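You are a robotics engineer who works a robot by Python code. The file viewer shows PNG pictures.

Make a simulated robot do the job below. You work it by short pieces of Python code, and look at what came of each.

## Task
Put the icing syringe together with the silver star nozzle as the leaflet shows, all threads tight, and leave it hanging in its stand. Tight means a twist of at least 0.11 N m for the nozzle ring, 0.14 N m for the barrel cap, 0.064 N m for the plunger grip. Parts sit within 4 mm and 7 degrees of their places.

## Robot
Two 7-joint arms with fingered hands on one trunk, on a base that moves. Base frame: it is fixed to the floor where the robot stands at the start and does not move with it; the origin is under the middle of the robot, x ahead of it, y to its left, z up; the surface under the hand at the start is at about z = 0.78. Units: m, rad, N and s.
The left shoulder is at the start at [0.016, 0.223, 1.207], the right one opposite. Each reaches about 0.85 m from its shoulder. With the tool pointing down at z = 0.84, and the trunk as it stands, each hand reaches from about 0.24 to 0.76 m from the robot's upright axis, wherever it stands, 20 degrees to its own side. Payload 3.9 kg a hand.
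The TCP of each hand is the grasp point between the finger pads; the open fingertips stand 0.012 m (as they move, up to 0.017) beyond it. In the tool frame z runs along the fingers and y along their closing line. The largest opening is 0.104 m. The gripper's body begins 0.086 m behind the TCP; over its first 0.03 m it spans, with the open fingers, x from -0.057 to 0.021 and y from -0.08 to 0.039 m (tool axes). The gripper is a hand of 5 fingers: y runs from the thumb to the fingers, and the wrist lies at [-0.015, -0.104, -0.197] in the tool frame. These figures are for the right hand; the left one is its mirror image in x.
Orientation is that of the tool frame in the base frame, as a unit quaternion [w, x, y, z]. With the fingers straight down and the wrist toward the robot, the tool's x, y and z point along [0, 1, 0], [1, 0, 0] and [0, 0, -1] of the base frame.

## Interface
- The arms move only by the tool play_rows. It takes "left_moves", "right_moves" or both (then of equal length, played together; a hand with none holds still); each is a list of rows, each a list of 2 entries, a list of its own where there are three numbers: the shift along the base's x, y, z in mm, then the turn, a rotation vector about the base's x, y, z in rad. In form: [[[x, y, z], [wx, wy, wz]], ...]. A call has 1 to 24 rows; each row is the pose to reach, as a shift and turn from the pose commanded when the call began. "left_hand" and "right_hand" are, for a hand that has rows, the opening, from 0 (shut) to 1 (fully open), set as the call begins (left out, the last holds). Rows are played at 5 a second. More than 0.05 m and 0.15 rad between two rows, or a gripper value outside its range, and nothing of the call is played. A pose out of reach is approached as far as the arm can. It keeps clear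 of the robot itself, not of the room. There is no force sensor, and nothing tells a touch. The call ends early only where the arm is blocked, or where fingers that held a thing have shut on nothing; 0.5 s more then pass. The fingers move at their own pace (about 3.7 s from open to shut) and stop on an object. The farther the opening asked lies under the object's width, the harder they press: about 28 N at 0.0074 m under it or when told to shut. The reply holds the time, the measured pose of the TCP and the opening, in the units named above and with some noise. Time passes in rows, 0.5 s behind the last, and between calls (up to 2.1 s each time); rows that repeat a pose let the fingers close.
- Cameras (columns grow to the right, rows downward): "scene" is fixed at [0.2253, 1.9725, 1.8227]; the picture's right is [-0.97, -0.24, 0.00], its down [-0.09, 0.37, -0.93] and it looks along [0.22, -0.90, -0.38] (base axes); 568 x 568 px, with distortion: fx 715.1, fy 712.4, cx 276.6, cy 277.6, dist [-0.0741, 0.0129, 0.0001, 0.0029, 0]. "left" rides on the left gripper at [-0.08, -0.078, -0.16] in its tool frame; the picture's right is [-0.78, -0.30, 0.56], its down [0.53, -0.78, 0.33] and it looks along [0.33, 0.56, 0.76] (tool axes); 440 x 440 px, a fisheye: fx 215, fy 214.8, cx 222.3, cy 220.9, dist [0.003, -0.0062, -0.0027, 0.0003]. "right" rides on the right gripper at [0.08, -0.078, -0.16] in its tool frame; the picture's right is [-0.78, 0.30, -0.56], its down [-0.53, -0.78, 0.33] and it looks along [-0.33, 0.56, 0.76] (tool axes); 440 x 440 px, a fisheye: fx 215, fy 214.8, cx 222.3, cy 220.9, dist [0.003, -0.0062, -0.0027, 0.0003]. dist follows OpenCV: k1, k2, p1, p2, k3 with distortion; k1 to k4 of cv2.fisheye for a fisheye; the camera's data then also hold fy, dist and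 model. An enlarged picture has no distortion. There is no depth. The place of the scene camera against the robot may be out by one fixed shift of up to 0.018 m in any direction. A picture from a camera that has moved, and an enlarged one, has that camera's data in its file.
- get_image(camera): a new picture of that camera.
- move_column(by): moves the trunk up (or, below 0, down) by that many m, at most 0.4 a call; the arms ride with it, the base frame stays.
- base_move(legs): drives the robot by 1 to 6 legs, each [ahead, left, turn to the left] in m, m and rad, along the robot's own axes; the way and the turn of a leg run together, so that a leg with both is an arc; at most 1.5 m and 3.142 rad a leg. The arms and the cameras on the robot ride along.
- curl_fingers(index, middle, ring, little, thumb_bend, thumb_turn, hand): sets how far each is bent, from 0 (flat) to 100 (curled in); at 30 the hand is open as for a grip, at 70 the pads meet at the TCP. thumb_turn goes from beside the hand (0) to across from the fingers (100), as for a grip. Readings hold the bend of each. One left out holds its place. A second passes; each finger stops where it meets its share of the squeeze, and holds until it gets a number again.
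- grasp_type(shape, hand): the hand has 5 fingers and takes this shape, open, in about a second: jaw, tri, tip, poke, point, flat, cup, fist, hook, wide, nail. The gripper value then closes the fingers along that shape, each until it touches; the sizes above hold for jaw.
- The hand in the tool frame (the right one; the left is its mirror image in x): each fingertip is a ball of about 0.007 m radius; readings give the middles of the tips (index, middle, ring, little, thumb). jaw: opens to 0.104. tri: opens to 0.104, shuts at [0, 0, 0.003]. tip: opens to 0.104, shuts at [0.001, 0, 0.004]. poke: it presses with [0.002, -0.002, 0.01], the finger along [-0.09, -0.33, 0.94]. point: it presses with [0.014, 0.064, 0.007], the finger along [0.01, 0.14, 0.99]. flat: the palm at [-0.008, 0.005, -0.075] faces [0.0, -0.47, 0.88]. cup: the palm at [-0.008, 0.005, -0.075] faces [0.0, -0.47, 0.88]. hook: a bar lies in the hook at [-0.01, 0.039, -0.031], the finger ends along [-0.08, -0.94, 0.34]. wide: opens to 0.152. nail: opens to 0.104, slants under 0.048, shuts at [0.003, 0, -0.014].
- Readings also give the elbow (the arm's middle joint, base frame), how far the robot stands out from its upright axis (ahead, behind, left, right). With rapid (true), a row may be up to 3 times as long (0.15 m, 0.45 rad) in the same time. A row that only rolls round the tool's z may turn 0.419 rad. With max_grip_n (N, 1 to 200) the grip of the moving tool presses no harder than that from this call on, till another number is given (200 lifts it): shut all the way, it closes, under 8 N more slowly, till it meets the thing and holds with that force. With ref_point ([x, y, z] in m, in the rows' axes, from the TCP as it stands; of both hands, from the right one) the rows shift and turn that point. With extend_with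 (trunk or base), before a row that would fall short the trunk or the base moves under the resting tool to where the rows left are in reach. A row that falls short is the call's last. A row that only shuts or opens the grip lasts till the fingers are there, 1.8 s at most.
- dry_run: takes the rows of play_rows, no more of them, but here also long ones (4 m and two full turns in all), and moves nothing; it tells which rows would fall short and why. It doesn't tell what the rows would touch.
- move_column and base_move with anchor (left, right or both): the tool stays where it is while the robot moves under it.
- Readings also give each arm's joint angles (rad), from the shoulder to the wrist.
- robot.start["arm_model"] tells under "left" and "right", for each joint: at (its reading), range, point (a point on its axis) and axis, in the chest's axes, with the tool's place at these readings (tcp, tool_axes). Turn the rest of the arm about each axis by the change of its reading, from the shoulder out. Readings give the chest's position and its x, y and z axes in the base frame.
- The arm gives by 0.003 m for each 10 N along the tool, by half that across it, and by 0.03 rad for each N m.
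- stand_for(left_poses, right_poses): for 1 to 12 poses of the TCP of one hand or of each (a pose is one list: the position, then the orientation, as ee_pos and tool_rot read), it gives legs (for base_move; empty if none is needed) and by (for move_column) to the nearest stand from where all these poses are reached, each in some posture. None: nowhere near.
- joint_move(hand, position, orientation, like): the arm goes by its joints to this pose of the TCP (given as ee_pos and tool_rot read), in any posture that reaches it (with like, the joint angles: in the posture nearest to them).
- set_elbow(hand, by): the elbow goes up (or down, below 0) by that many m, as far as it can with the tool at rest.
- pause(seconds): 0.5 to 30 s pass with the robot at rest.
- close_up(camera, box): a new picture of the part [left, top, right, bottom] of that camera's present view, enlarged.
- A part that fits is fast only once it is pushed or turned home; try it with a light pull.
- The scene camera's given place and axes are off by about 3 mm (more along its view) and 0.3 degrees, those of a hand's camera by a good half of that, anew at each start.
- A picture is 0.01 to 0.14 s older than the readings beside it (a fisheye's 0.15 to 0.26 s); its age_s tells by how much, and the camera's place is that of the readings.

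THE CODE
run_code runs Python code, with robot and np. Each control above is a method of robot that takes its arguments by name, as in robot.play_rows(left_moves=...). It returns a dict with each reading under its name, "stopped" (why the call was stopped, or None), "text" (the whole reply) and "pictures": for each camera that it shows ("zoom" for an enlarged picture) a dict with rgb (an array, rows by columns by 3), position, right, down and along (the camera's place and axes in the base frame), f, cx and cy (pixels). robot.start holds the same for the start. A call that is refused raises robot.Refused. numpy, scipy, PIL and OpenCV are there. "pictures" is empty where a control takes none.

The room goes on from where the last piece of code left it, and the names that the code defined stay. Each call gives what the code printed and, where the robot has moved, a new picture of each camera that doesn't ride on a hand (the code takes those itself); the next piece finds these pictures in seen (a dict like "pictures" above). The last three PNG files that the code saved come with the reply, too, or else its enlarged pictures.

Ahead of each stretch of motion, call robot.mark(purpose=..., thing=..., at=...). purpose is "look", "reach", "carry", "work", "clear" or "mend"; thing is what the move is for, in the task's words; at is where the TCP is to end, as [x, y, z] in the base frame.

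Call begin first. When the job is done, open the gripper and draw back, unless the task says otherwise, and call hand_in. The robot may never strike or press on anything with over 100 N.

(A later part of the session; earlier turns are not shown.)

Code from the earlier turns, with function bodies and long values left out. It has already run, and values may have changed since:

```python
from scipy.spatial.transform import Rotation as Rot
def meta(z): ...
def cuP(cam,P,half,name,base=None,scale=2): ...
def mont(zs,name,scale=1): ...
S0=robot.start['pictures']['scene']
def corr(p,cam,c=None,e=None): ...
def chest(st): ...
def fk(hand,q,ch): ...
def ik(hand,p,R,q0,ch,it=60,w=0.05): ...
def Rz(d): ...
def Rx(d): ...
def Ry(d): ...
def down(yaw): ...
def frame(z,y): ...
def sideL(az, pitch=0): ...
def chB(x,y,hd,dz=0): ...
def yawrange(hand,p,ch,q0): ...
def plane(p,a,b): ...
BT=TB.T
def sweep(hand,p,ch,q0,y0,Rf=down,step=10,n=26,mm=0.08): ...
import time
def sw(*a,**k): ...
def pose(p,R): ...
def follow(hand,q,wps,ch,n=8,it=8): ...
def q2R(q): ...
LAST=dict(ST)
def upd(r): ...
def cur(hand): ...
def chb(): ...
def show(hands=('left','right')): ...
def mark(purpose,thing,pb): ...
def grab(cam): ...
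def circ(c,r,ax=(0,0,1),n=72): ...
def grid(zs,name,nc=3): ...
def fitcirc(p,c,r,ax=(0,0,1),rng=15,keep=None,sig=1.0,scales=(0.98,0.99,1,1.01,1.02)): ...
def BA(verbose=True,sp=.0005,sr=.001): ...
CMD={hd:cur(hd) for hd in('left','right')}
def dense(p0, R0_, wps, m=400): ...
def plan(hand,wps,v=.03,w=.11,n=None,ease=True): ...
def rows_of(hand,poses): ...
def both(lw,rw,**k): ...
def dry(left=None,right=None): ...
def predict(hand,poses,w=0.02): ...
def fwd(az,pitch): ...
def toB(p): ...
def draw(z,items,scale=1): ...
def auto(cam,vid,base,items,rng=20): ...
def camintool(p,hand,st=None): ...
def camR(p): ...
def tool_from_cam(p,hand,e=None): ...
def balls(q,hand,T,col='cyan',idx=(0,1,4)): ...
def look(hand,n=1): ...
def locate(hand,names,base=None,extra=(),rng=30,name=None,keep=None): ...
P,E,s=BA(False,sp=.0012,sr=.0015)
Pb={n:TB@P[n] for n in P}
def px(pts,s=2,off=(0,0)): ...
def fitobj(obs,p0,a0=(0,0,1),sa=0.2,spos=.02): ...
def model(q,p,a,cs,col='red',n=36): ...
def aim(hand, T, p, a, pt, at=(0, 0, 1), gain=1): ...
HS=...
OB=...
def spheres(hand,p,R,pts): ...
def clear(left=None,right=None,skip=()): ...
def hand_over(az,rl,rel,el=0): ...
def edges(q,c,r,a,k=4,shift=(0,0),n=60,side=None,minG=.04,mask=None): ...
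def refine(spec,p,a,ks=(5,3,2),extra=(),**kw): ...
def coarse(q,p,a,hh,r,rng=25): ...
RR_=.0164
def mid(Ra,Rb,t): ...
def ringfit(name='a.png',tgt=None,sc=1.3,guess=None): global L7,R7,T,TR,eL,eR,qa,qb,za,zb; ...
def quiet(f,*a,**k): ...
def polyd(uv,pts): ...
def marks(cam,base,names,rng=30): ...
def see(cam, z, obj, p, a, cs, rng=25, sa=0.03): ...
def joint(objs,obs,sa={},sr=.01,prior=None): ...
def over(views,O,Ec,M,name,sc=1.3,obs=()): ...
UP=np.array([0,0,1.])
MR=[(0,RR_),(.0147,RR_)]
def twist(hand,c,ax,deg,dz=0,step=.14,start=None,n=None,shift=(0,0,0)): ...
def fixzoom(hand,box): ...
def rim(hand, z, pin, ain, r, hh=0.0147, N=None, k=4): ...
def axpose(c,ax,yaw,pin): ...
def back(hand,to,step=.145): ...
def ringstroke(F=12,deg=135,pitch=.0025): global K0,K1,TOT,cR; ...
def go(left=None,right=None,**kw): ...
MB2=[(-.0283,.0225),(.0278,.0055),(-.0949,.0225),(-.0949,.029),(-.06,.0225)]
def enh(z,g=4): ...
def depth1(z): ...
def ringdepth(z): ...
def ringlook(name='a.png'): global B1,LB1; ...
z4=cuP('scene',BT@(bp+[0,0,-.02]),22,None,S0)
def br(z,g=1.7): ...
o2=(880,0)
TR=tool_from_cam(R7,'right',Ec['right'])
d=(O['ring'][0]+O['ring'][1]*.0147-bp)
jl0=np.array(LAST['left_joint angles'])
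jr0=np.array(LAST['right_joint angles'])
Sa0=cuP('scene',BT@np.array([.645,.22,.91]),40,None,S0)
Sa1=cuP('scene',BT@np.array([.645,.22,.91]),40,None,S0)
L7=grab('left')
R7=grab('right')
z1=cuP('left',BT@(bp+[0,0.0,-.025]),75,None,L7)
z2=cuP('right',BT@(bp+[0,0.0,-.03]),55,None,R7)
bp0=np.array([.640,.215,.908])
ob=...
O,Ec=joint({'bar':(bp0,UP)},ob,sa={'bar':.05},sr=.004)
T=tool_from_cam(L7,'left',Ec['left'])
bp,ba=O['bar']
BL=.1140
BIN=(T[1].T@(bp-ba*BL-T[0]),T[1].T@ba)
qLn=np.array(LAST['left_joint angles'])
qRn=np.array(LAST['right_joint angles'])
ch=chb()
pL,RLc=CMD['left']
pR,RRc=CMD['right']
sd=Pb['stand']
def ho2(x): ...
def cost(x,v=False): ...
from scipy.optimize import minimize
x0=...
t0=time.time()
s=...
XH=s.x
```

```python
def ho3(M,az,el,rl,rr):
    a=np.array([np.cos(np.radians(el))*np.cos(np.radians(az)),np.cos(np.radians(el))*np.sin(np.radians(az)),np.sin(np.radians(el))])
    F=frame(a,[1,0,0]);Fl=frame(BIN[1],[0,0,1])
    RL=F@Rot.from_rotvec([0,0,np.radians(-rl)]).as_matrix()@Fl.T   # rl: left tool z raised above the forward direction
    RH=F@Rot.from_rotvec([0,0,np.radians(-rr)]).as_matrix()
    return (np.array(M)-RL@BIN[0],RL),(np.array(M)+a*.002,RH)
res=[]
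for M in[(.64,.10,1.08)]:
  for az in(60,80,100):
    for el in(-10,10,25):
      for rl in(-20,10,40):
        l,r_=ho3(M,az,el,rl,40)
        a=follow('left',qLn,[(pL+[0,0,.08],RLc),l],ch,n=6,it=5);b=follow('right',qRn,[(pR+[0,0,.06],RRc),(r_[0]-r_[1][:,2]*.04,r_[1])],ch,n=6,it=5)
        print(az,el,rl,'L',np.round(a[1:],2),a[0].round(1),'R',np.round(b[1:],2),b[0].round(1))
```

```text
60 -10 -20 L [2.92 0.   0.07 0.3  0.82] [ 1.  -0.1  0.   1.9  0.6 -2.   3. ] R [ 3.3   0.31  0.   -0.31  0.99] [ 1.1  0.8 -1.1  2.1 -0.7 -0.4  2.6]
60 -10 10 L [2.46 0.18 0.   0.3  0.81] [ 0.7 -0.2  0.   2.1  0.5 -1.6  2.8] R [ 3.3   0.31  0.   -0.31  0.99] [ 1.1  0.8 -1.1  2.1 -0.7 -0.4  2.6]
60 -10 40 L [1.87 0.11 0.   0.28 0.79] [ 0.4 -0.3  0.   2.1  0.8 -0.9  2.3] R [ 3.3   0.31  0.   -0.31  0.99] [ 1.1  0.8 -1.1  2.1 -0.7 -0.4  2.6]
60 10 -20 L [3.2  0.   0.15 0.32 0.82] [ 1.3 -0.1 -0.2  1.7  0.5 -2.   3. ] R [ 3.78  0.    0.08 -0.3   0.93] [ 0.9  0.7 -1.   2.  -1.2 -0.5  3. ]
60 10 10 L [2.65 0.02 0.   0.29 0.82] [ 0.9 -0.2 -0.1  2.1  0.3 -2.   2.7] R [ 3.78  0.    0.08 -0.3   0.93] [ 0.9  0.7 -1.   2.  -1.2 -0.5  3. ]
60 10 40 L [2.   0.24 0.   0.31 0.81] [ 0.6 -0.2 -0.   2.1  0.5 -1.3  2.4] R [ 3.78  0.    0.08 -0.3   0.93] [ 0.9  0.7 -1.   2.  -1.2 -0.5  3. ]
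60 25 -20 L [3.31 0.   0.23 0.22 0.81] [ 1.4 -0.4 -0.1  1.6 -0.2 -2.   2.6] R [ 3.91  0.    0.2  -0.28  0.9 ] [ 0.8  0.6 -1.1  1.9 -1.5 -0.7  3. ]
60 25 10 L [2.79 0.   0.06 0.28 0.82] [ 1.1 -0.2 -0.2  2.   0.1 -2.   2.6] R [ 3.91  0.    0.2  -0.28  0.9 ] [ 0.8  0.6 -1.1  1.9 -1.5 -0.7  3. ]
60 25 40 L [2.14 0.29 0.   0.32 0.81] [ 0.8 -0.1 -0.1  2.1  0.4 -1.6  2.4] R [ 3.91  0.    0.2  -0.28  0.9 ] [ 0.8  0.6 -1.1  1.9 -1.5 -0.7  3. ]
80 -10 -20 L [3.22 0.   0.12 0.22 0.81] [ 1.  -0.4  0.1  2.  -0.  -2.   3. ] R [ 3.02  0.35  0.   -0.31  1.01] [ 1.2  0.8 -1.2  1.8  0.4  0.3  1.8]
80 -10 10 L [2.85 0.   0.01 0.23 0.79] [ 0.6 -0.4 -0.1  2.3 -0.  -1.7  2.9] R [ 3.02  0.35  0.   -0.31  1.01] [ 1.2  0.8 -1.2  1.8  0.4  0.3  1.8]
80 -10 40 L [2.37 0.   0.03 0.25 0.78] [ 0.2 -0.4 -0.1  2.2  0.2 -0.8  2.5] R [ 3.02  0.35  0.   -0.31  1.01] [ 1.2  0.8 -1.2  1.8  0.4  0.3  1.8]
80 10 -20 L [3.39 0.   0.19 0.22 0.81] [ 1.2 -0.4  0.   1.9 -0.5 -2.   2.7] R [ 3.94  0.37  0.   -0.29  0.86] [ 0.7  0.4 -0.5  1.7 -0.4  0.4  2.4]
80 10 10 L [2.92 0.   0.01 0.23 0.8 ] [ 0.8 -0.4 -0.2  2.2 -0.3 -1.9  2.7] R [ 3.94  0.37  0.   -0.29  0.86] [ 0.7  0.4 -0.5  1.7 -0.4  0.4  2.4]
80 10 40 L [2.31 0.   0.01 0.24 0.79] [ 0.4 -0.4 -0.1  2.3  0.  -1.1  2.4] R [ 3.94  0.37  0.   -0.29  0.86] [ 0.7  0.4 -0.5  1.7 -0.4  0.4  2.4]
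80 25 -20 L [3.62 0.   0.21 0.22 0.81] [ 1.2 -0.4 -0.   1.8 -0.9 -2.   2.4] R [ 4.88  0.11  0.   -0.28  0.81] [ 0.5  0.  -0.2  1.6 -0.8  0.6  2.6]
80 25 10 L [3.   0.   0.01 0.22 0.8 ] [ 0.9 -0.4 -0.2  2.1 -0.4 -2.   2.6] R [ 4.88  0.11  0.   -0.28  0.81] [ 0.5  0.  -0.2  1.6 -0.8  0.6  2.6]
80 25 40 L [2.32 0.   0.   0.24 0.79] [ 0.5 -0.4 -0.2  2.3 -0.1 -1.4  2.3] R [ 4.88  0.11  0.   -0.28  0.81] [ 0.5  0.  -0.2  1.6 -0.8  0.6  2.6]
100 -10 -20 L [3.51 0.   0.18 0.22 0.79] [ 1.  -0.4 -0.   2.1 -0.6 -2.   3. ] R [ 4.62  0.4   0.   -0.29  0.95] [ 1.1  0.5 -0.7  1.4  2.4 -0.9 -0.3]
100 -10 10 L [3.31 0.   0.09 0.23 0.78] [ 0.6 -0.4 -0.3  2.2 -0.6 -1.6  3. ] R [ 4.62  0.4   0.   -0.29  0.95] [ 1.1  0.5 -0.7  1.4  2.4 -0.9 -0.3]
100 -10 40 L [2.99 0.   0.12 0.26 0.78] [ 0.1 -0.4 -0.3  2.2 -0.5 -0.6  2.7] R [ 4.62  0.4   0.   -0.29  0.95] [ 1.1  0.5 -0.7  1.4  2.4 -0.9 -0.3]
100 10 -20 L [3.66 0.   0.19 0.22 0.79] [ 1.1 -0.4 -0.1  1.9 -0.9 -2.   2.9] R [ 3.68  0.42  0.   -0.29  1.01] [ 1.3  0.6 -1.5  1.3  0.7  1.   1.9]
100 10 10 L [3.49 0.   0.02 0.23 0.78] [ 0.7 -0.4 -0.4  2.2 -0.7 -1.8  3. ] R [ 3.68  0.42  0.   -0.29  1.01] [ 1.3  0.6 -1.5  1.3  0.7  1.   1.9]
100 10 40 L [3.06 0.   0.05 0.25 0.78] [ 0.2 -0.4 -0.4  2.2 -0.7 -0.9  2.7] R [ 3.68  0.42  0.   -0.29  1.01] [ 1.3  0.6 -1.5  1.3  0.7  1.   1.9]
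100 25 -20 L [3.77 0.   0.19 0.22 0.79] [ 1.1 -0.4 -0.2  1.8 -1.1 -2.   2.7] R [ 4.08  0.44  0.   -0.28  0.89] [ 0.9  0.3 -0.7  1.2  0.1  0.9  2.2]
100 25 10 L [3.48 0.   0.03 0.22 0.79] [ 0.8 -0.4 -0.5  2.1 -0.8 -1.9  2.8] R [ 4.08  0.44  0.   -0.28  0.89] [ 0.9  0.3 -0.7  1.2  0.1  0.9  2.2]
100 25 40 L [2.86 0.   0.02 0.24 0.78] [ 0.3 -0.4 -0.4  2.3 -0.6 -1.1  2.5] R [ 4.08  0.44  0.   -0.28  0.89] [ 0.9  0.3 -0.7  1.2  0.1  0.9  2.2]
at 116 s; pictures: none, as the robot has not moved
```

```python
def follow2(hand,q,wps,ch,n=8,it=5):
    tr=0;mm=9;em=0;el=9;j6=9;qs=[]
    for (p0,R0_),(p1,R1_) in zip(wps[:-1],wps[1:]):
        rv=Rot.from_matrix(R1_@R0_.T).as_rotvec()
        for s in np.linspace(0,1,n+1)[1:]:
            qn,e,m,pts=ik(hand,np.array(p0)*(1-s)+np.array(p1)*s,Rot.from_rotvec(rv*s).as_matrix()@R0_,q,ch,it)
            tr+=np.linalg.norm(qn-q);q=qn;mm=min(mm,m);em=max(em,e);el=min(el,pts[3][1]);j6=min(j6,-q[5])
        qs.append(q.round(1))
    return np.round([tr,mm,em,el,j6],2),qs[0]
for M in[(.66,.21,1.08)]:
  for az in(55,70):
    for el in(-25,-10):
      for rl in(15,35,55):
        l,r_=ho3(M,az,el,rl,40)
        print(az,el,'L',rl,*follow2('left',qLn,[(pL+[0,0,.08],RLc),l,((.62,-.0,.95),sideL(-65,8))],ch))
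      for rr in(-70,-40,-10,55):
        l,r_=ho3(M,az,el,rl,rr)
        print(az,el,'   R',rr,*follow2('right',qRn,[(pR+[0,0,.06],RRc),(r_[0]-r_[1][:,2]*.04,r_[1]),(sd+[0,0,.18],down(np.clip(rr+az-90,-40,40)))],ch))
```

```text
55 -25 L 15 [4.21 0.25 0.   0.34 0.87] [ 0.5  0.1  0.2  2.   1.1 -1.2  2.7]
55 -25 L 35 [3.9  0.14 0.   0.29 0.73] [ 0.4 -0.   0.2  2.   1.3 -0.8  2.3]
55 -25 L 55 [4.08 0.   0.01 0.25 0.45] [ 0.3 -0.1  0.1  1.8  1.9 -0.6  1.5]
55 -25    R -70 [ 3.45  0.06  0.   -0.24  1.68] [ 1.6  0.2 -1.   1.7  1.  -1.7  2.9]
55 -25    R -40 [ 3.28  0.16  0.   -0.24  1.52] [ 1.6  0.3 -1.2  1.9  0.7 -1.5  2.7]
55 -25    R -10 [ 3.53  0.22  0.   -0.26  1.27] [ 1.6  0.4 -1.3  2.   0.4 -1.3  2.5]
55 -25    R 55 [ 6.5   0.    0.16 -0.29 -0.85] [ 1.5  0.6 -1.4  1.9 -0.3 -0.4  2. ]
55 -10 L 15 [4.22 0.27 0.   0.36 0.92] [ 0.6  0.2  0.2  2.   1.  -1.5  2.7]
55 -10 L 35 [3.79 0.24 0.   0.31 0.82] [ 0.5  0.1  0.2  2.   1.2 -1.   2.4]
55 -10 L 55 [3.69 0.06 0.   0.26 0.65] [ 0.4  0.1  0.1  1.8  1.6 -0.7  1.8]
55 -10    R -70 [ 3.99  0.    0.02 -0.24  1.54] [ 1.4  0.2 -0.9  1.9  0.9 -1.5  3. ]
55 -10    R -40 [ 4.    0.08  0.   -0.25  1.39] [ 1.5  0.3 -1.1  2.   0.6 -1.4  2.9]
55 -10    R -10 [ 4.35  0.24  0.   -0.27  1.23] [ 1.5  0.4 -1.3  2.1  0.2 -1.2  2.8]
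55 -10    R 55 [ 6.86  0.    0.13 -0.3  -0.85] [ 1.4  0.6 -1.5  1.9 -0.9 -0.7  2.7]
70 -25 L 15 [4.33 0.1  0.   0.33 0.88] [ 0.5 -0.1  0.2  2.2  0.7 -1.4  2.9]
70 -25 L 35 [3.89 0.12 0.   0.28 0.75] [ 0.3 -0.3  0.2  2.2  0.8 -0.9  2.5]
70 -25 L 55 [3.71 0.   0.02 0.25 0.39] [ 0.3 -0.2  0.1  2.   1.4 -0.4  1.9]
70 -25    R -70 [ 3.04  0.08  0.   -0.24  1.6 ] [ 1.6  0.2 -1.   1.6  1.2 -1.6  2.7]
70 -25    R -40 [ 2.91  0.14  0.   -0.24  1.36] [ 1.6  0.3 -1.1  1.8  1.  -1.4  2.4]
70 -25    R -10 [ 3.3   0.25  0.   -0.27  1.02] [ 1.5  0.5 -1.2  1.9  0.7 -1.   2.2]
70 -25    R 55 [ 5.49  0.    0.03 -0.29 -0.98] [ 1.4  0.6 -1.3  1.8  0.1 -0.   1.7]
70 -10 L 15 [4.3  0.16 0.   0.36 0.92] [ 0.6 -0.   0.2  2.2  0.6 -1.6  2.8]
70 -10 L 35 [3.76 0.2  0.   0.3  0.8 ] [ 0.4 -0.1  0.2  2.2  0.7 -1.1  2.5]
70 -10 L 55 [3.42 0.   0.   0.25 0.63] [ 0.3 -0.1  0.2  2.   1.1 -0.6  2. ]
70 -10    R -70 [ 3.54  0.09  0.   -0.24  1.4 ] [ 1.4  0.3 -0.9  1.7  1.2 -1.4  2.7]
70 -10    R -40 [ 3.55  0.15  0.   -0.25  1.16] [ 1.4  0.4 -1.   1.9  0.9 -1.2  2.6]
70 -10    R -10 [ 4.13  0.26  0.   -0.28  0.87] [ 1.3  0.5 -1.1  2.   0.5 -0.9  2.4]
70 -10    R 55 [ 6.33  0.19  0.   -0.31 -1.08] [ 1.   0.4 -0.9  1.8 -0.8  0.   2.4]
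at 116 s; pictures: none, as the robot has not moved
```

```python
M=np.array((.67,.23,1.07));l,r_=ho3(M,65,-20,28,-25)
pre=r_[0]-r_[1][:,2]*.05
rw=plan('right',[(pR+[0,0,.10],RRc),(pre+[0,-.04,-.02],mid(RRc,r_[1],.4)),(pre-r_[1][:,2]*.03,r_[1]),(pre,r_[1])],v=.025,w=.11,n=24)
lw=[(pL,RLc)]*5+plan('left',[(pL+[0,0,.07],RLc),(l[0]+[0,.02,-.05],mid(RLc,l[1],.6)),l],v=.025,w=.11,n=19)
print([round(max(Rot.from_matrix(a[1]@b[1].T).magnitude() for a,b in zip(w[1:],w[:-1])),3) for w in(lw,rw)],[round(max(np.linalg.norm(a[0]-b[0]) for a,b in zip(w[1:],w[:-1])),3) for w in(lw,rw)])
for k in('barrel','bnoz','bflange'): OB.pop(k,None)
mv=dict(left=lw,right=rw);clear(**mv);dry(**mv)
def tipsw(hand,p,R): return p+np.array(LAST[hand+'_fingertips'])@R.T
o=[]
for (a,A),(b,B_) in zip(lw,rw):
    bs=np.array([np.r_[a+A@(BIN[0]+BIN[1]*s),r] for s,r in[(.015,.03),(.04,.023),(.07,.023),(.107,.018),(.135,.008)]])
    S=np.vstack([np.c_[b+HS[:,:3]@B_.T,HS[:,3]],np.c_[tipsw('right',b,B_),[.008]*5]])
    o.append(round((np.linalg.norm(bs[:,None,:3]-S[None,:,:3],axis=2)-bs[:,None,3]-S[None,:,3]).min()*1000))
print(o)
clear(left=lw+[l]*2,right=rw+[r_]*2)
```

```text
[0.121, 0.074] [np.float64(0.027), np.float64(0.017)]
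{'l:table': (21, 10, 0), 'hands': (35, 8, 0)}
   left n 24 err/margin/travel [0.    0.342 2.241] q [ 0.39  0.04  0.22  2.1   0.95 -1.01  2.66]
   right n 24 err/margin/travel [0.    0.166 1.976] q [ 1.53  0.38 -1.19  1.93  0.67 -1.19  2.5 ]
dry: ['every row is in reach']
[0, 4, 9, 16, 28, 31, 25, 29, 48, 65, 84, 96, 106, 104, 101, 97, 91, 85, 78, 71, 62, 50, 36, 30]
{'l:table': (21, 10, 0), 'hands': (35, 8, 0)}
   left n 26 err/margin/travel [0.    0.342 2.278] q [ 0.4   0.02  0.23  2.1   0.95 -1.03  2.64]
   right n 26 err/margin/travel [0.    0.166 2.224] q [ 1.48  0.23 -1.19  1.8   0.58 -1.19  2.49]
at 116 s; pictures: scene
```

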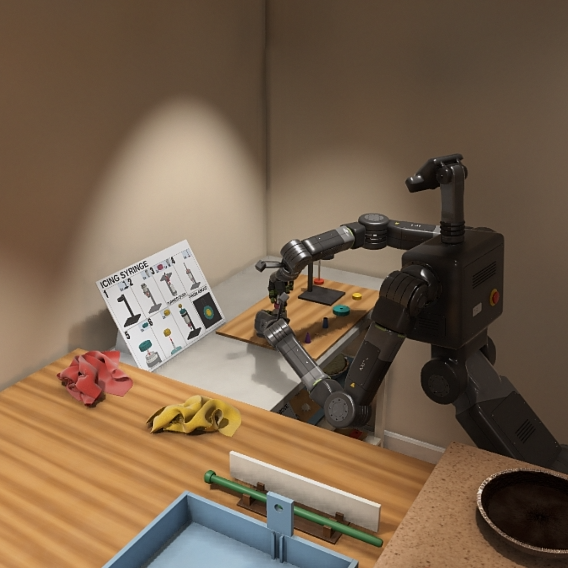

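```python
mark('carry','barrel',l[0])
go(**mv,right_hand=.6);show()
L8,T=look('left');R8,TR=look('right')
mp=T[0]+T[1]@BIN[0];ma=T[1]@BIN[1]
za=cuP('left',BT@(mp+ma*.07),85,None,L8);zb=cuP('right',BT@(mp+ma*.02),55,None,R8);zc=cuP('scene',BT@(mp+ma*.04),40,None,S0)
mont([za,zb],'a.png',2);mont([zc,L8,R8],'b.png')
```

```text
l m-c [-1.   1.   0.1] [ 0.8  1.7 -0.7] w 0.0351 el [0.3  0.42 0.79] [1.047, -1.92]
r m-c [-1.6  1.4  1. ] [ 0.2  2.7 -5.1] w 0.0609 el [ 0.4  -0.21  1.08] [1.396, -6.283]
t 121.1 stopped None base [0.1553, 0.1305, -0.458] chest [0.1126 0.1715 1.1045]
left p [0.6961 0.2781 1.0479] z [ 0.624 -0.436  0.648] y [ 0.426 -0.506 -0.75 ] w 0.0351 elbow [0.299 0.421 0.795]
   q [0.37, 0.159, 0.159, 2.107, 0.979, -0.927, 2.747] bend [56.0, 56.0, 100.0, 100.0, 55.0, 100.0]
   tips [[-9.3, 24.7, 4.1], [8.5, 25.1, 4.1], [25.9, -3.5, -65.2], [37.0, -6.0, -71.2], [-1.1, -27.9, 2.6]]
right p [0.6493 0.1905 1.0874] z [ 0.401  0.85  -0.343] y [ 0.829 -0.496 -0.26 ] w 0.0609 elbow [ 0.403 -0.205  1.08 ]
   q [1.585, 0.377, -1.248, 1.93, 0.682, -1.182, 2.56] bend [46.0, 46.0, 95.0, 97.0, 48.0, 100.0]
   tips [[8.6, 37.5, 4.3], [-8.1, 38.0, 4.5], [-24.6, -7.3, -55.5], [-36.7, -9.5, -61.5], [0.5, -39.0, 3.7]]
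at 121 s; pictures: scene, a.png, b.png
```

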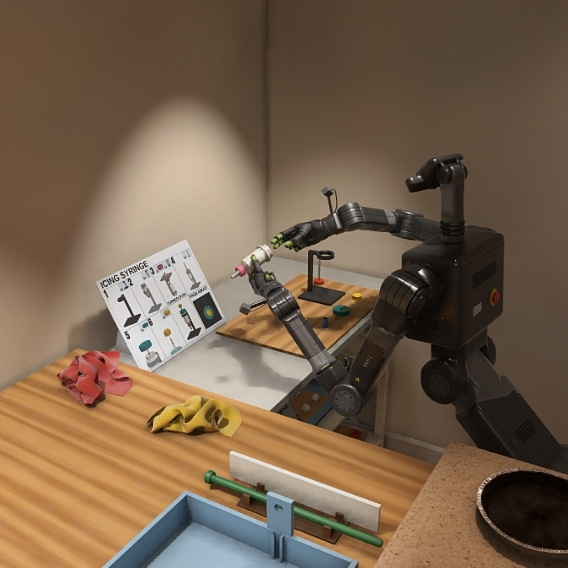

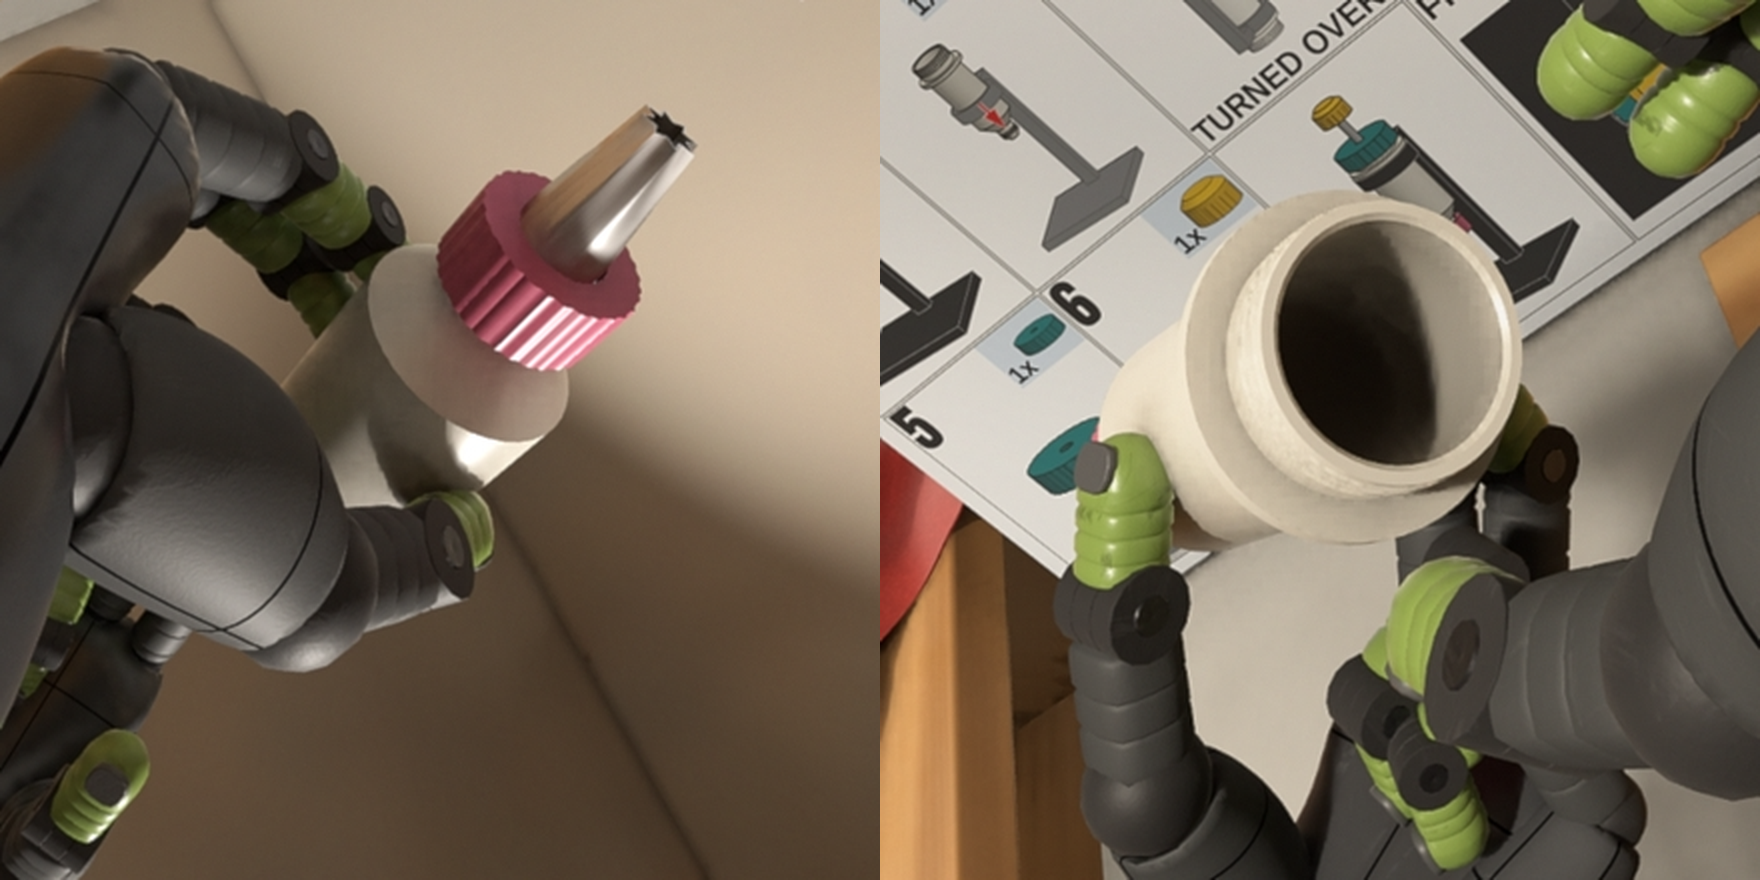

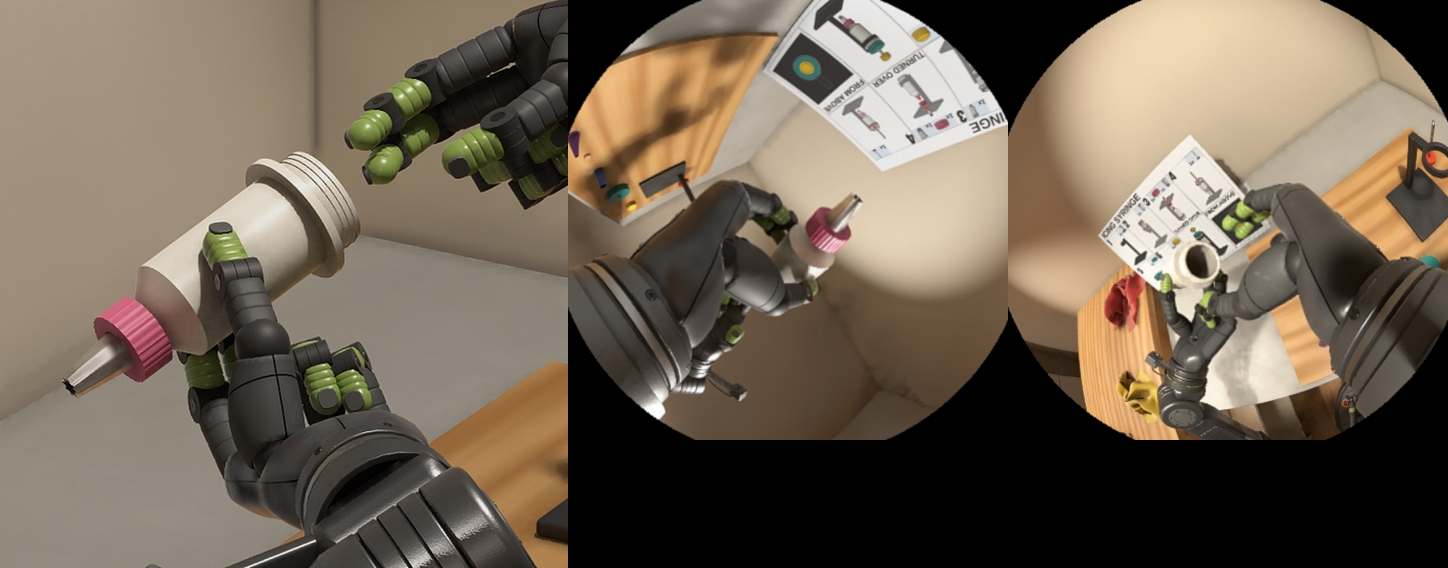

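```python
ob=[('right',zb,'b',0,.0222,px([(1385,200),(1320,215),(1272,270),(1262,340),(1295,425),(1350,473),(1410,484),(1475,457),(1515,395),(1519,330),(1490,262),(1440,215)],off=o2)),
('right',zb,'b',.001,.0193,px([(1375,221),(1320,238),(1283,290),(1281,350),(1310,415),(1360,457),(1410,464),(1465,440),(1500,370),(1490,300),(1440,240)],off=o2)),
('right',zb,'b',.0153,.029,px([(1270,212),(1205,275),(1185,350),(1205,435),(1270,510),(1360,541)],off=o2)),
('left',za,'b',.1418,0,px([670,128])),('scene',zc,'b',.1418,0,px([69,388],1))]
ob+=see('left',za,'b',mp,ma,[(.114,RR_),(.0993,RR_,1),(.0857,.0225,1)])
O,Ec=joint({'b':(mp,ma)},ob,sr=.01)
MF=[(0,.0222),(.0153,.029),(.0191,.029),(.0857,.0225),(.0993,RR_),(.114,RR_),(.1418,.0055)]
over([('left',za),('right',zb),('scene',zc)],O,Ec,{'b':MF},'a.png',1.3)
TR=tool_from_cam(R8,'right',Ec['right']);print('in R',TR[1].T@(O['b'][0]-TR[0])*1000,TR[1].T@O['b'][1])
```

```text
b [0.6757 0.2261 1.0742] [ 0.358  0.85  -0.387]
  rad {'b16.4': 16.31, 'b19.3': 19.14, 'b22.2': 22.17, 'b22.5': 22.66, 'b29.0': 28.41} {'left': [0.4, 1.8, 0.5, 0.1, -0.1, 0.5], 'right': [-0.5, -3.1, -2.0, 0.5, 0.1, 0.1], 'scene': [-0.0, 0.2, -0.0, -0.0, -0.0, -0.0]}
  rms [('r', 'b', 0.7), ('r', 'b', 1.0), ('r', 'b', 0.9), ('l', 'b', 2.2), ('s', 'b', 0.3), ('l', 'b', 0.3), ('l', 'b', 0.3), ('l', 'b', 0.3)]
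in R [ 1.4993  6.7694 47.7583] [-0.0554 -0.0236  0.9982]
at 121 s; pictures: a.png
```

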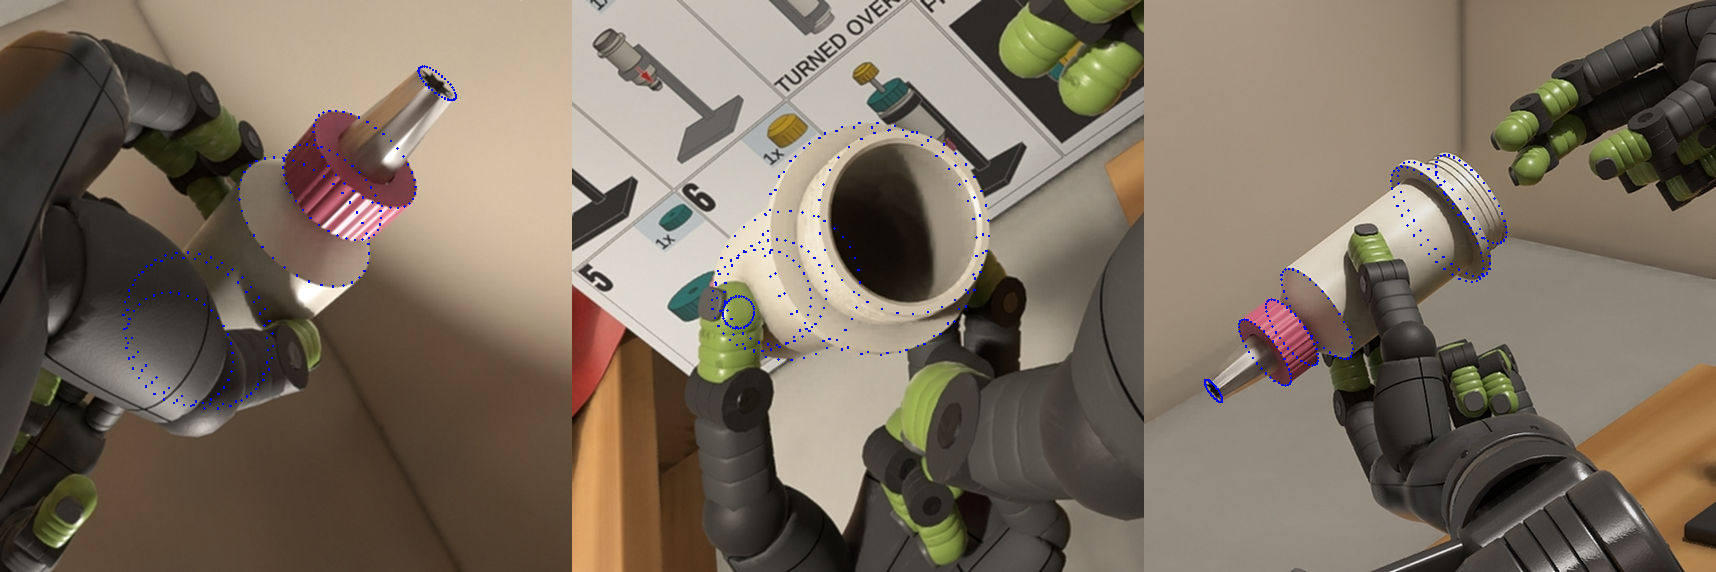

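```python
def meet(hand,T,pin,p,a):
    # commanded pose that brings the tool point pin onto p with the tool's z along a
    return aim(hand,T,T[0]+T[1]@np.array(pin),T[1][:,2],p,a)
mp,ma=O['b'];g1=meet('right',TR,[.0004,-.0005,.02],mp,ma);g2=meet('right',TR,[.0004,-.0005,-.0025],mp,ma)
mark('reach','barrel',g2[0])
go(right=plan('right',[g1,g2],v=.011),right_hand=.55)
R8,TR=look('right')
zb=cuP('right',BT@(mp+ma*.01),55,None,R8);zc=cuP('scene',BT@(mp+ma*.01),20,None,S0)
ob=see('right',zb,'b',mp,ma,[(.001,.0192),(0,.0222),(.0153,.0286,1)])
O2,Ec=joint({'b':(mp,ma)},ob,sa={'b':.005},sr=.003,prior=lambda O:(O['b'][0]-mp)/.0003)
over([('right',zb),('scene',zc)],O2,Ec,{'b':MF[:2]},'a.png',1.3)
TR=tool_from_cam(R8,'right',Ec['right']);print('in R',TR[1].T@(O2['b'][0]-TR[0])*1000,TR[1].T@O2['b'][1])
```

```text
r m-c [ 0.7 -0.3  0.9] [-2.   2.4 -6.1] w 0.0562 el [ 0.42 -0.17  1.08] [1.396, -6.283]
b [0.6757 0.2261 1.0741] [ 0.357  0.852 -0.383]
  rad {'b19.2': 19.19, 'b22.2': 22.22, 'b28.6': 28.58} {'right': [-1.5, -1.2, -0.9, 0.3, 0.0, 0.0]}
  rms [('r', 'b', 0.1), ('r', 'b', 0.2), ('r', 'b', 0.2)]
in R [ 0.3169 -1.1794 -3.9899] [ 0.0026 -0.0055  1.    ]
at 123 s; pictures: scene, a.png
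```

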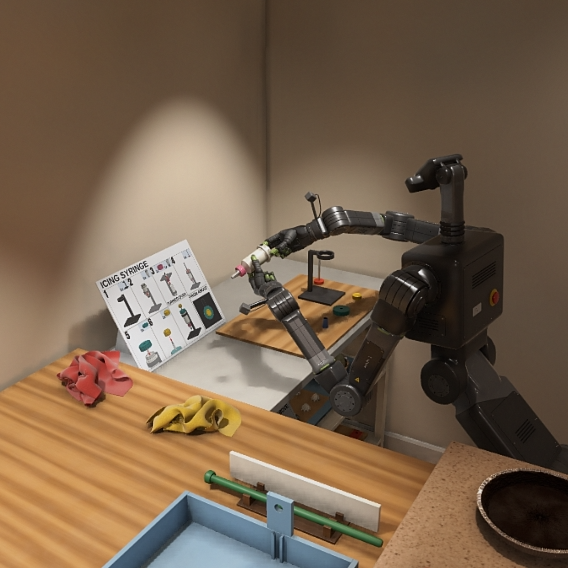

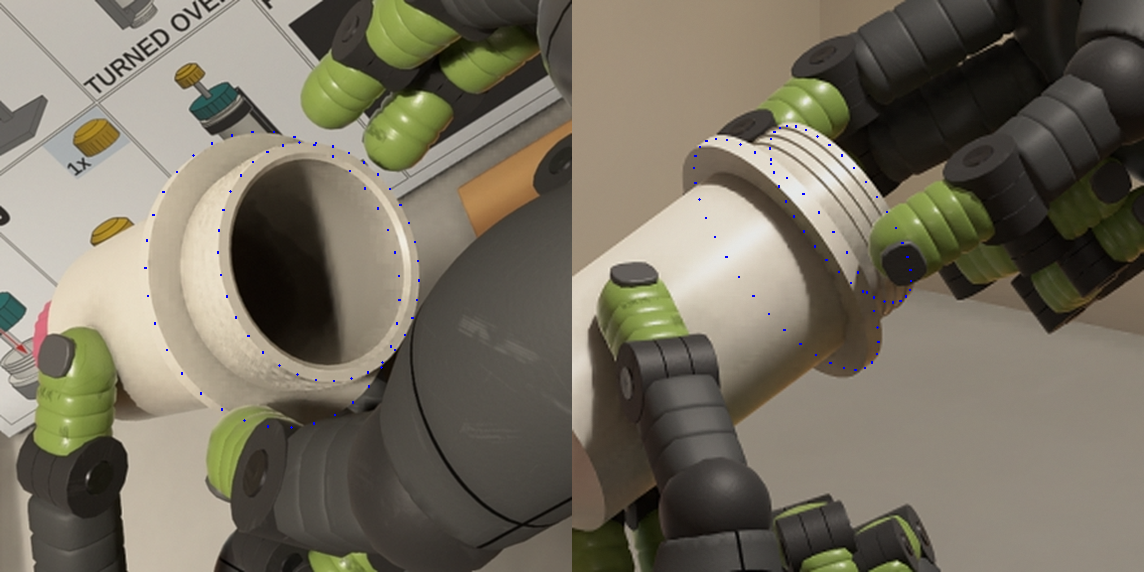

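```python
g=(CMD['right'][0]+TR[1]@[0,-.0003,-.0008],CMD['right'][1])
go(right=[g]*5,right_hand=0,max_grip_n=22);show(['right'])
if .03<LAST['right_grip_width']<.047:
    mark('clear','barrel',CMD['left'][0])
    go(left=[CMD['left']],left_hand=.62)
R8,TR=look('right')
zb=cuP('right',BT@(mp+ma*.01),55,None,R8);zc=cuP('scene',BT@(mp+ma*.05),36,None,S0)
over([('right',zb),('scene',zc)],O2,{},{'b':MF},'a.png',1.3)
pL,RLc=CMD['left'];pR,RRc=CMD['right']
RHold=sideL(-62,4);GH=np.r_[sd[:2],.9185]-RHold[:,2]*.0035;RS=down(-10)
lw=plan('left',[(pL-RLc[:,2]*.08,RLc),(np.array([.62,.30,.95]),mid(RLc,RHold,.5)),(GH-RHold[:,2]*.2,RHold),(GH-RHold[:,2]*.065,RHold)],v=.03,w=.11,n=30)
rw=[(pR,RRc)]*3+plan('right',[(pR+[0,-.06,.06],mid(RRc,RS,.3)),(np.r_[sd[0],sd[1]+.16,1.15],RS),(np.r_[sd[:2],1.14],RS),(np.r_[sd[:2],1.115],RS)],v=.03,w=.11,n=27)
print([round(max(Rot.from_matrix(a[1]@b[1].T).magnitude() for a,b in zip(w[1:],w[:-1])),3) for w in(lw,rw)],[round(max(np.linalg.norm(a[0]-b[0]) for a,b in zip(w[1:],w[:-1])),3) for w in(lw,rw)])
mv=dict(left=lw,right=rw);clear(**mv);dry(**mv)
o=[];HSL=HS*[-1,1,1,1]
for (a,A),(b,B_) in zip(lw,rw):
    bs=np.array([np.r_[b+B_@[0,0,s-.003],r] for s,r in[(.015,.03),(.04,.023),(.07,.023),(.107,.018),(.135,.008)]])
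    S=np.vstack([np.c_[a+HSL[:,:3]@A.T,HS[:,3]],np.c_[tipsw('left',a,A),[.008]*5]])
    o.append(round((np.linalg.norm(bs[:,None,:3]-S[None,:,:3],axis=2)-bs[:,None,3]-S[None,:,3]).min()*1000))
print(o)
```

```text
r m-c [ 0.9 -0.3  0.6] [-0.2  0.3 -6.3] w 0.0343 el [ 0.42 -0.17  1.08] [1.396, -6.283]
t 125.3 stopped None base [0.1553, 0.1305, -0.458] chest [0.112  0.1719 1.1041]
right p [0.6777 0.2276 1.0691] z [ 0.36   0.849 -0.385] y [ 0.838 -0.477 -0.267] w 0.0343 elbow [ 0.418 -0.17   1.079]
   q [1.599, 0.255, -1.288, 1.756, 0.707, -1.127, 2.492] bend [56.0, 58.0, 100.0, 100.0, 55.0, 100.0]
   tips [[8.7, 25.4, 3.6], [-9.1, 24.0, 2.9], [-25.3, -5.6, -64.3], [-36.6, -6.2, -69.2], [-0.5, -27.0, 2.5]]
l m-c [-0.9  1.2  0.3] [ 3.3  1.  -1.8] w 0.0655 el [0.3  0.42 0.79] [1.047, -1.92]
[0.084, 0.07] [np.float64(0.023), np.float64(0.019)]
{'l:table': (58, 13, 0), 'l:blue': (49, 10, 23), 'l:purple': (43, 2, 18)}
   left n 30 err/margin/travel [0.003 0.    3.401] q [ 0.24 -0.4  -0.56  1.7  -0.74 -0.55  1.93]
   right n 30 err/margin/travel [0.    0.389 2.338] q [ 2.02  0.69 -1.41  1.49  1.34 -1.52  0.8 ]
dry: ['every row is in reach']
[8, 13, 28, 47, 57, 68, 73, 78, 84, 91, 97, 102, 106, 109, 110, 111, 110, 110, 111, 114, 116, 116, 115, 112, 108, 104, 99, 92, 83, 76]
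at 127 s; pictures: scene, a.png
```

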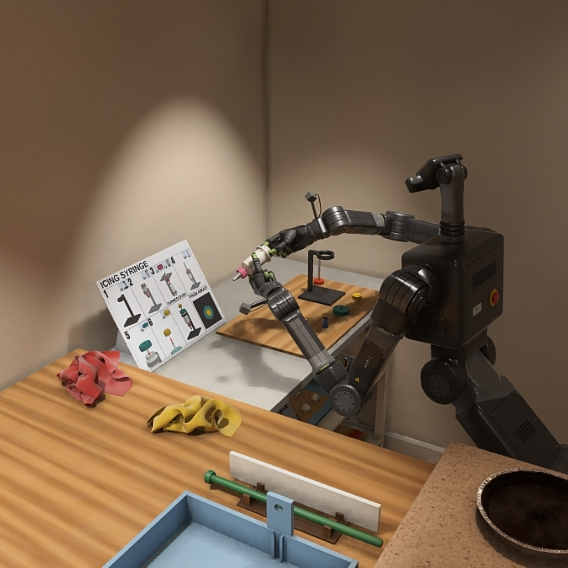

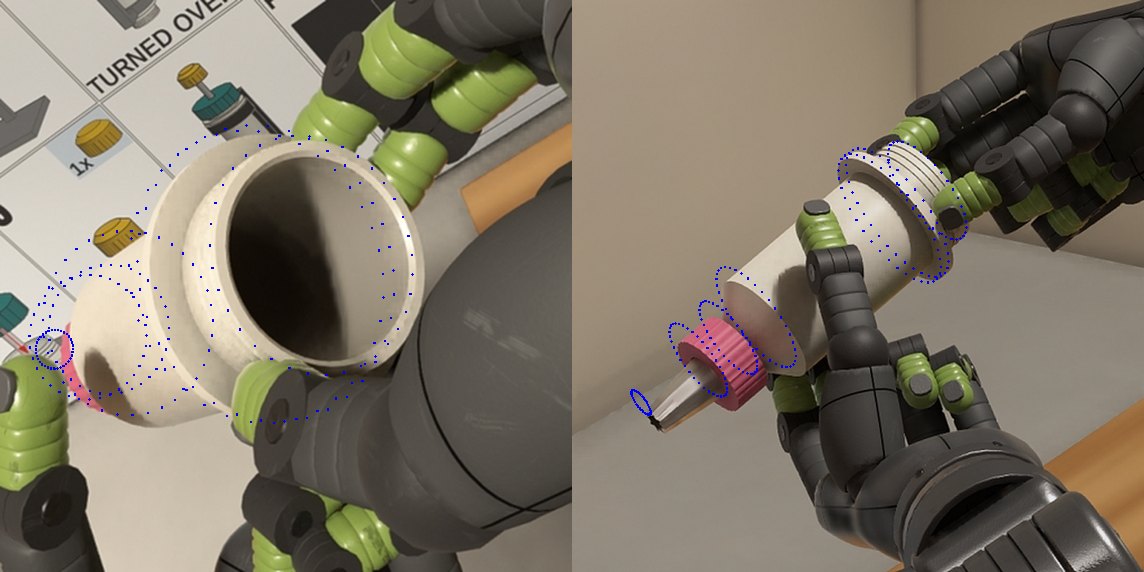

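```python
RHold=sideL(-72,5);GH=np.r_[sd[:2],.9185]-RHold[:,2]*.0035
lw=plan('left',[(pL-RLc[:,2]*.08,RLc),(np.array([.63,.30,.95]),mid(RLc,RHold,.5)),(GH-RHold[:,2]*.2+[.02,0,0],RHold),(GH-RHold[:,2]*.055,RHold)],v=.03,w=.11,n=24)
rw=[(pR,RRc)]*2+plan('right',[(pR+[0,-.04,.06],mid(RRc,RS,.4)),(np.r_[sd[0],sd[1]+.16,1.15],RS),(np.r_[sd[:2],1.14],RS),(np.r_[sd[:2],1.115],RS)],v=.03,w=.11,n=22)
mv=dict(left=lw,right=rw);clear(**mv)
o=[]
for (a,A),(b,B_) in zip(lw,rw):
    bs=np.array([np.r_[b+B_@[-.07*s,0,s-.003],r] for s,r in[(.015,.03),(.04,.023),(.07,.023),(.107,.018),(.135,.008)]])
    S=np.vstack([np.c_[a+HSL[:,:3]@A.T,HS[:,3]],np.c_[tipsw('left',a,A),[.008]*5]])
    o.append(round((np.linalg.norm(bs[:,None,:3]-S[None,:,:3],axis=2)-bs[:,None,3]-S[None,:,3]).min()*1000))
print(o)
if min(o)>2 and dry(**mv):
    mark('carry','barrel',np.r_[sd[:2],.976])
    go(**mv,left_hand=.56);show()
    L9,T=look('left');R9,TR=look('right')
    mont([L9,R9,cuP('scene',BT@(sd+[0,0,.07]),40,None,S0)],'a.png',1.2)
```

```text
{'l:table': (52, 14, 23), 'l:stand': (57, 3, 23), 'l:blue': (49, 6, 21), 'l:purple': (53, 6, 16)}
   left n 24 err/margin/travel [0.    0.08  3.086] q [ 0.35 -0.32 -0.5   1.68 -0.26 -0.54  1.59]
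   right n 24 err/margin/travel [0.    0.391 2.321] q [ 2.02  0.69 -1.41  1.49  1.34 -1.52  0.8 ]
[5, 14, 34, 46, 54, 57, 62, 69, 76, 83, 90, 95, 99, 103, 107, 111, 113, 112, 110, 106, 102, 95, 85, 76]
dry: ['every row is in reach']
l m-c [-0.8 -1.4 -0.3] [-2.7  4.6 -2.7] w 0.0569 el [0.33 0.32 0.81] [0.524, -0.698]
r m-c [-0.1  0.1  0.2] [-1.2 -4.3 -3. ] w 0.0341 el [ 0.33 -0.29  1.19] [1.745, -1.745]
t 133.0 stopped None base [0.1553, 0.1305, -0.458] chest [0.1111 0.1693 1.1051]
left p [ 0.6363 -0.0672  0.9233] z [ 0.305 -0.949 -0.086] y [ 0.952  0.306 -0.005] w 0.0569 elbow [0.325 0.325 0.808]
   q [0.522, -0.066, -0.759, 1.696, -0.435, -0.663, 2.138] bend [48.0, 48.0, 95.0, 96.0, 49.0, 100.0]
   tips [[-9.3, 36.4, 4.0], [8.9, 36.4, 2.7], [25.0, -7.9, -55.1], [35.5, -8.6, -62.3], [0.0, -37.6, 2.8]]
right p [ 0.6549 -0.1211  1.1152] z [ 0.004 -0.001 -1.   ] y [ 0.984 -0.177  0.004] w 0.0341 elbow [ 0.33  -0.287  1.193]
   q [2.019, 0.686, -1.405, 1.51, 1.33, -1.531, 0.819] bend [56.0, 57.0, 100.0, 100.0, 55.0, 100.0]
   tips [[9.2, 25.9, 5.0], [-8.9, 23.9, 3.6], [-25.1, -4.0, -64.6], [-36.9, -5.3, -71.5], [-0.5, -27.0, 2.5]]
at 133 s; pictures: scene, a.png
```

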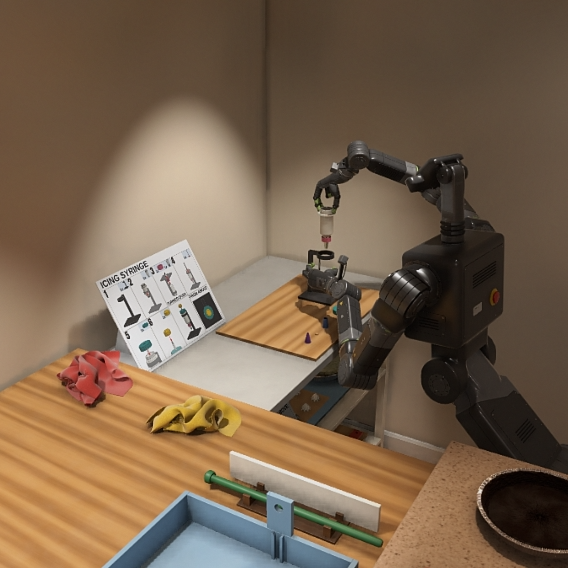

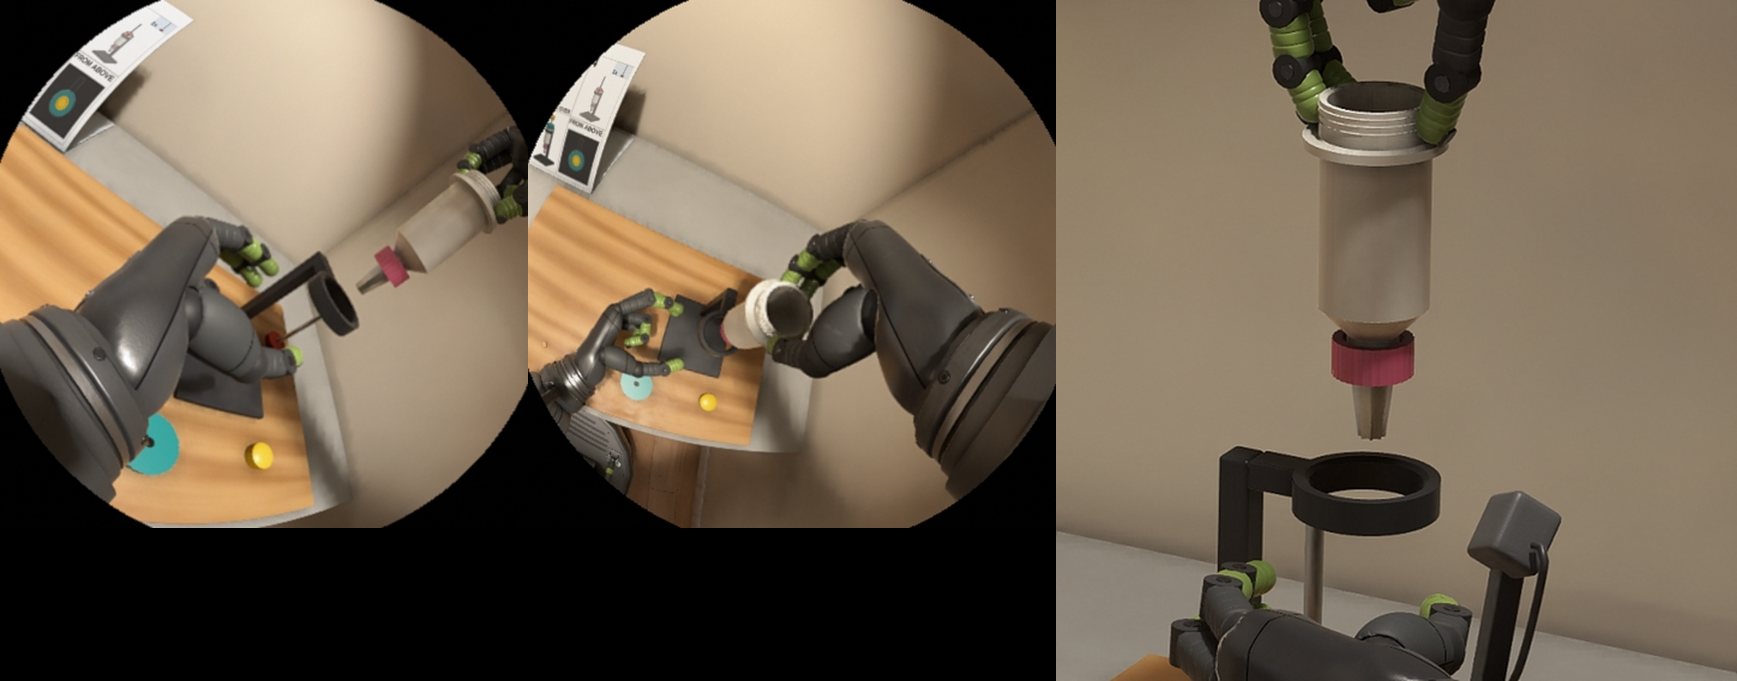

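```python
BR=(np.array([.0003,-.001,-.0032]),np.array([0,0,1.]))
def barlook(name='a.png',low=False):
    global L9,R9,O,Ec,T,TR,BR,za,zb,zc,ob
    L9,T=look('left');R9,TR=look('right')
    mp=TR[0]+TR[1]@BR[0];ma=TR[1]@BR[1]
    za=cuP('left',BT@(mp+ma*(.03 if low else .09)),60,None,L9);zb=cuP('right',BT@(mp+ma*.04),52,None,R9);zc=cuP('scene',BT@(mp+ma*.07),30,None,S0)
    ob=marks('left',L9,['grip','stand'])+marks('right',R9,['grip','cap','stand'],rng=25)
    ob+=see('right',zb,'b',mp,ma,[(.001,.0192),(.0153,.0286,1)])
    ob+=see('scene',zc,'b',mp,ma,[(.0191,.0286,1),(0,.0222)],rng=8)
    if not low:
        ob+=see('right',zb,'b',mp,ma,[(.0857,.0225,1)],rng=15)
        ob+=see('left',za,'b',mp,ma,[(.114,RR_,1),(.0993,RR_,1)],rng=15)+see('scene',zc,'b',mp,ma,[(.114,RR_,1),(.0993,RR_,1),(.0857,.0225,1)],rng=8)
    c,s_,sc=fitcirc(corr(zc,'scene'),P['stand'],.0296,rng=4);ob.append(('scene',zc,None,'stand',0,c[None]))
    O,Ec=joint({'b':(mp,ma)},ob,sr=.005)
    O['s']=(Pb['stand'],UP)
    over([('left',za),('right',zb),('scene',zc)],O,Ec,{'b':MF,'s':[(0,.0296)]},name,1.3)
    TR=tool_from_cam(R9,'right',Ec['right']);T=tool_from_cam(L9,'left',Ec['left']);mp,ma=O['b'];BR=(TR[1].T@(mp-TR[0]),TR[1].T@ma)
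    print('in R',BR,'shoulder-stand',(mp+ma*.0857-Pb['stand'])*1000,'flange-stand',(mp+ma*.0191-Pb['stand'])*1000)
barlook()
```

```text
b [ 0.6546 -0.1194  1.1197] [-0.015 -0.005 -1.   ]
  rad {'b16.4': 16.59, 'b19.2': 19.34, 'b22.2': 22.39, 'b22.5': 22.46, 'b28.6': 28.73} {'left': [-0.3, -0.6, 0.6, 0.2, -0.3, 0.9], 'right': [0.3, -1.0, -0.1, -1.8, -0.2, -1.4], 'scene': [0.1, 0.1, 0.2, -0.0, 0.0, 0.0]}
  rms [('l', 'grip', 0.2), ('l', 'stand', 0.7), ('r', 'grip', 1.3), ('r', 'cap', 0.5), ('r', 'b', 0.2), ('r', 'b', 0.5), ('s', 'b', 0.3), ('s', 'b', 0.6), ('r', 'b', 0.2), ('l', 'b', 0.4), ('l', 'b', 0.3), ('s', 'b', 0.6), ('s', 'b', 0.2), ('s', 'b', 0.5), ('s', 'stand', 0.9)]
in R (array([ 0.0008, -0.0002, -0.0028]), array([-0.0059, -0.0177,  0.9998])) shoulder-stand [-1.7205  1.2831 74.1832] flange-stand [ -0.741    1.6297 140.7751]
at 133 s; pictures: a.png
```

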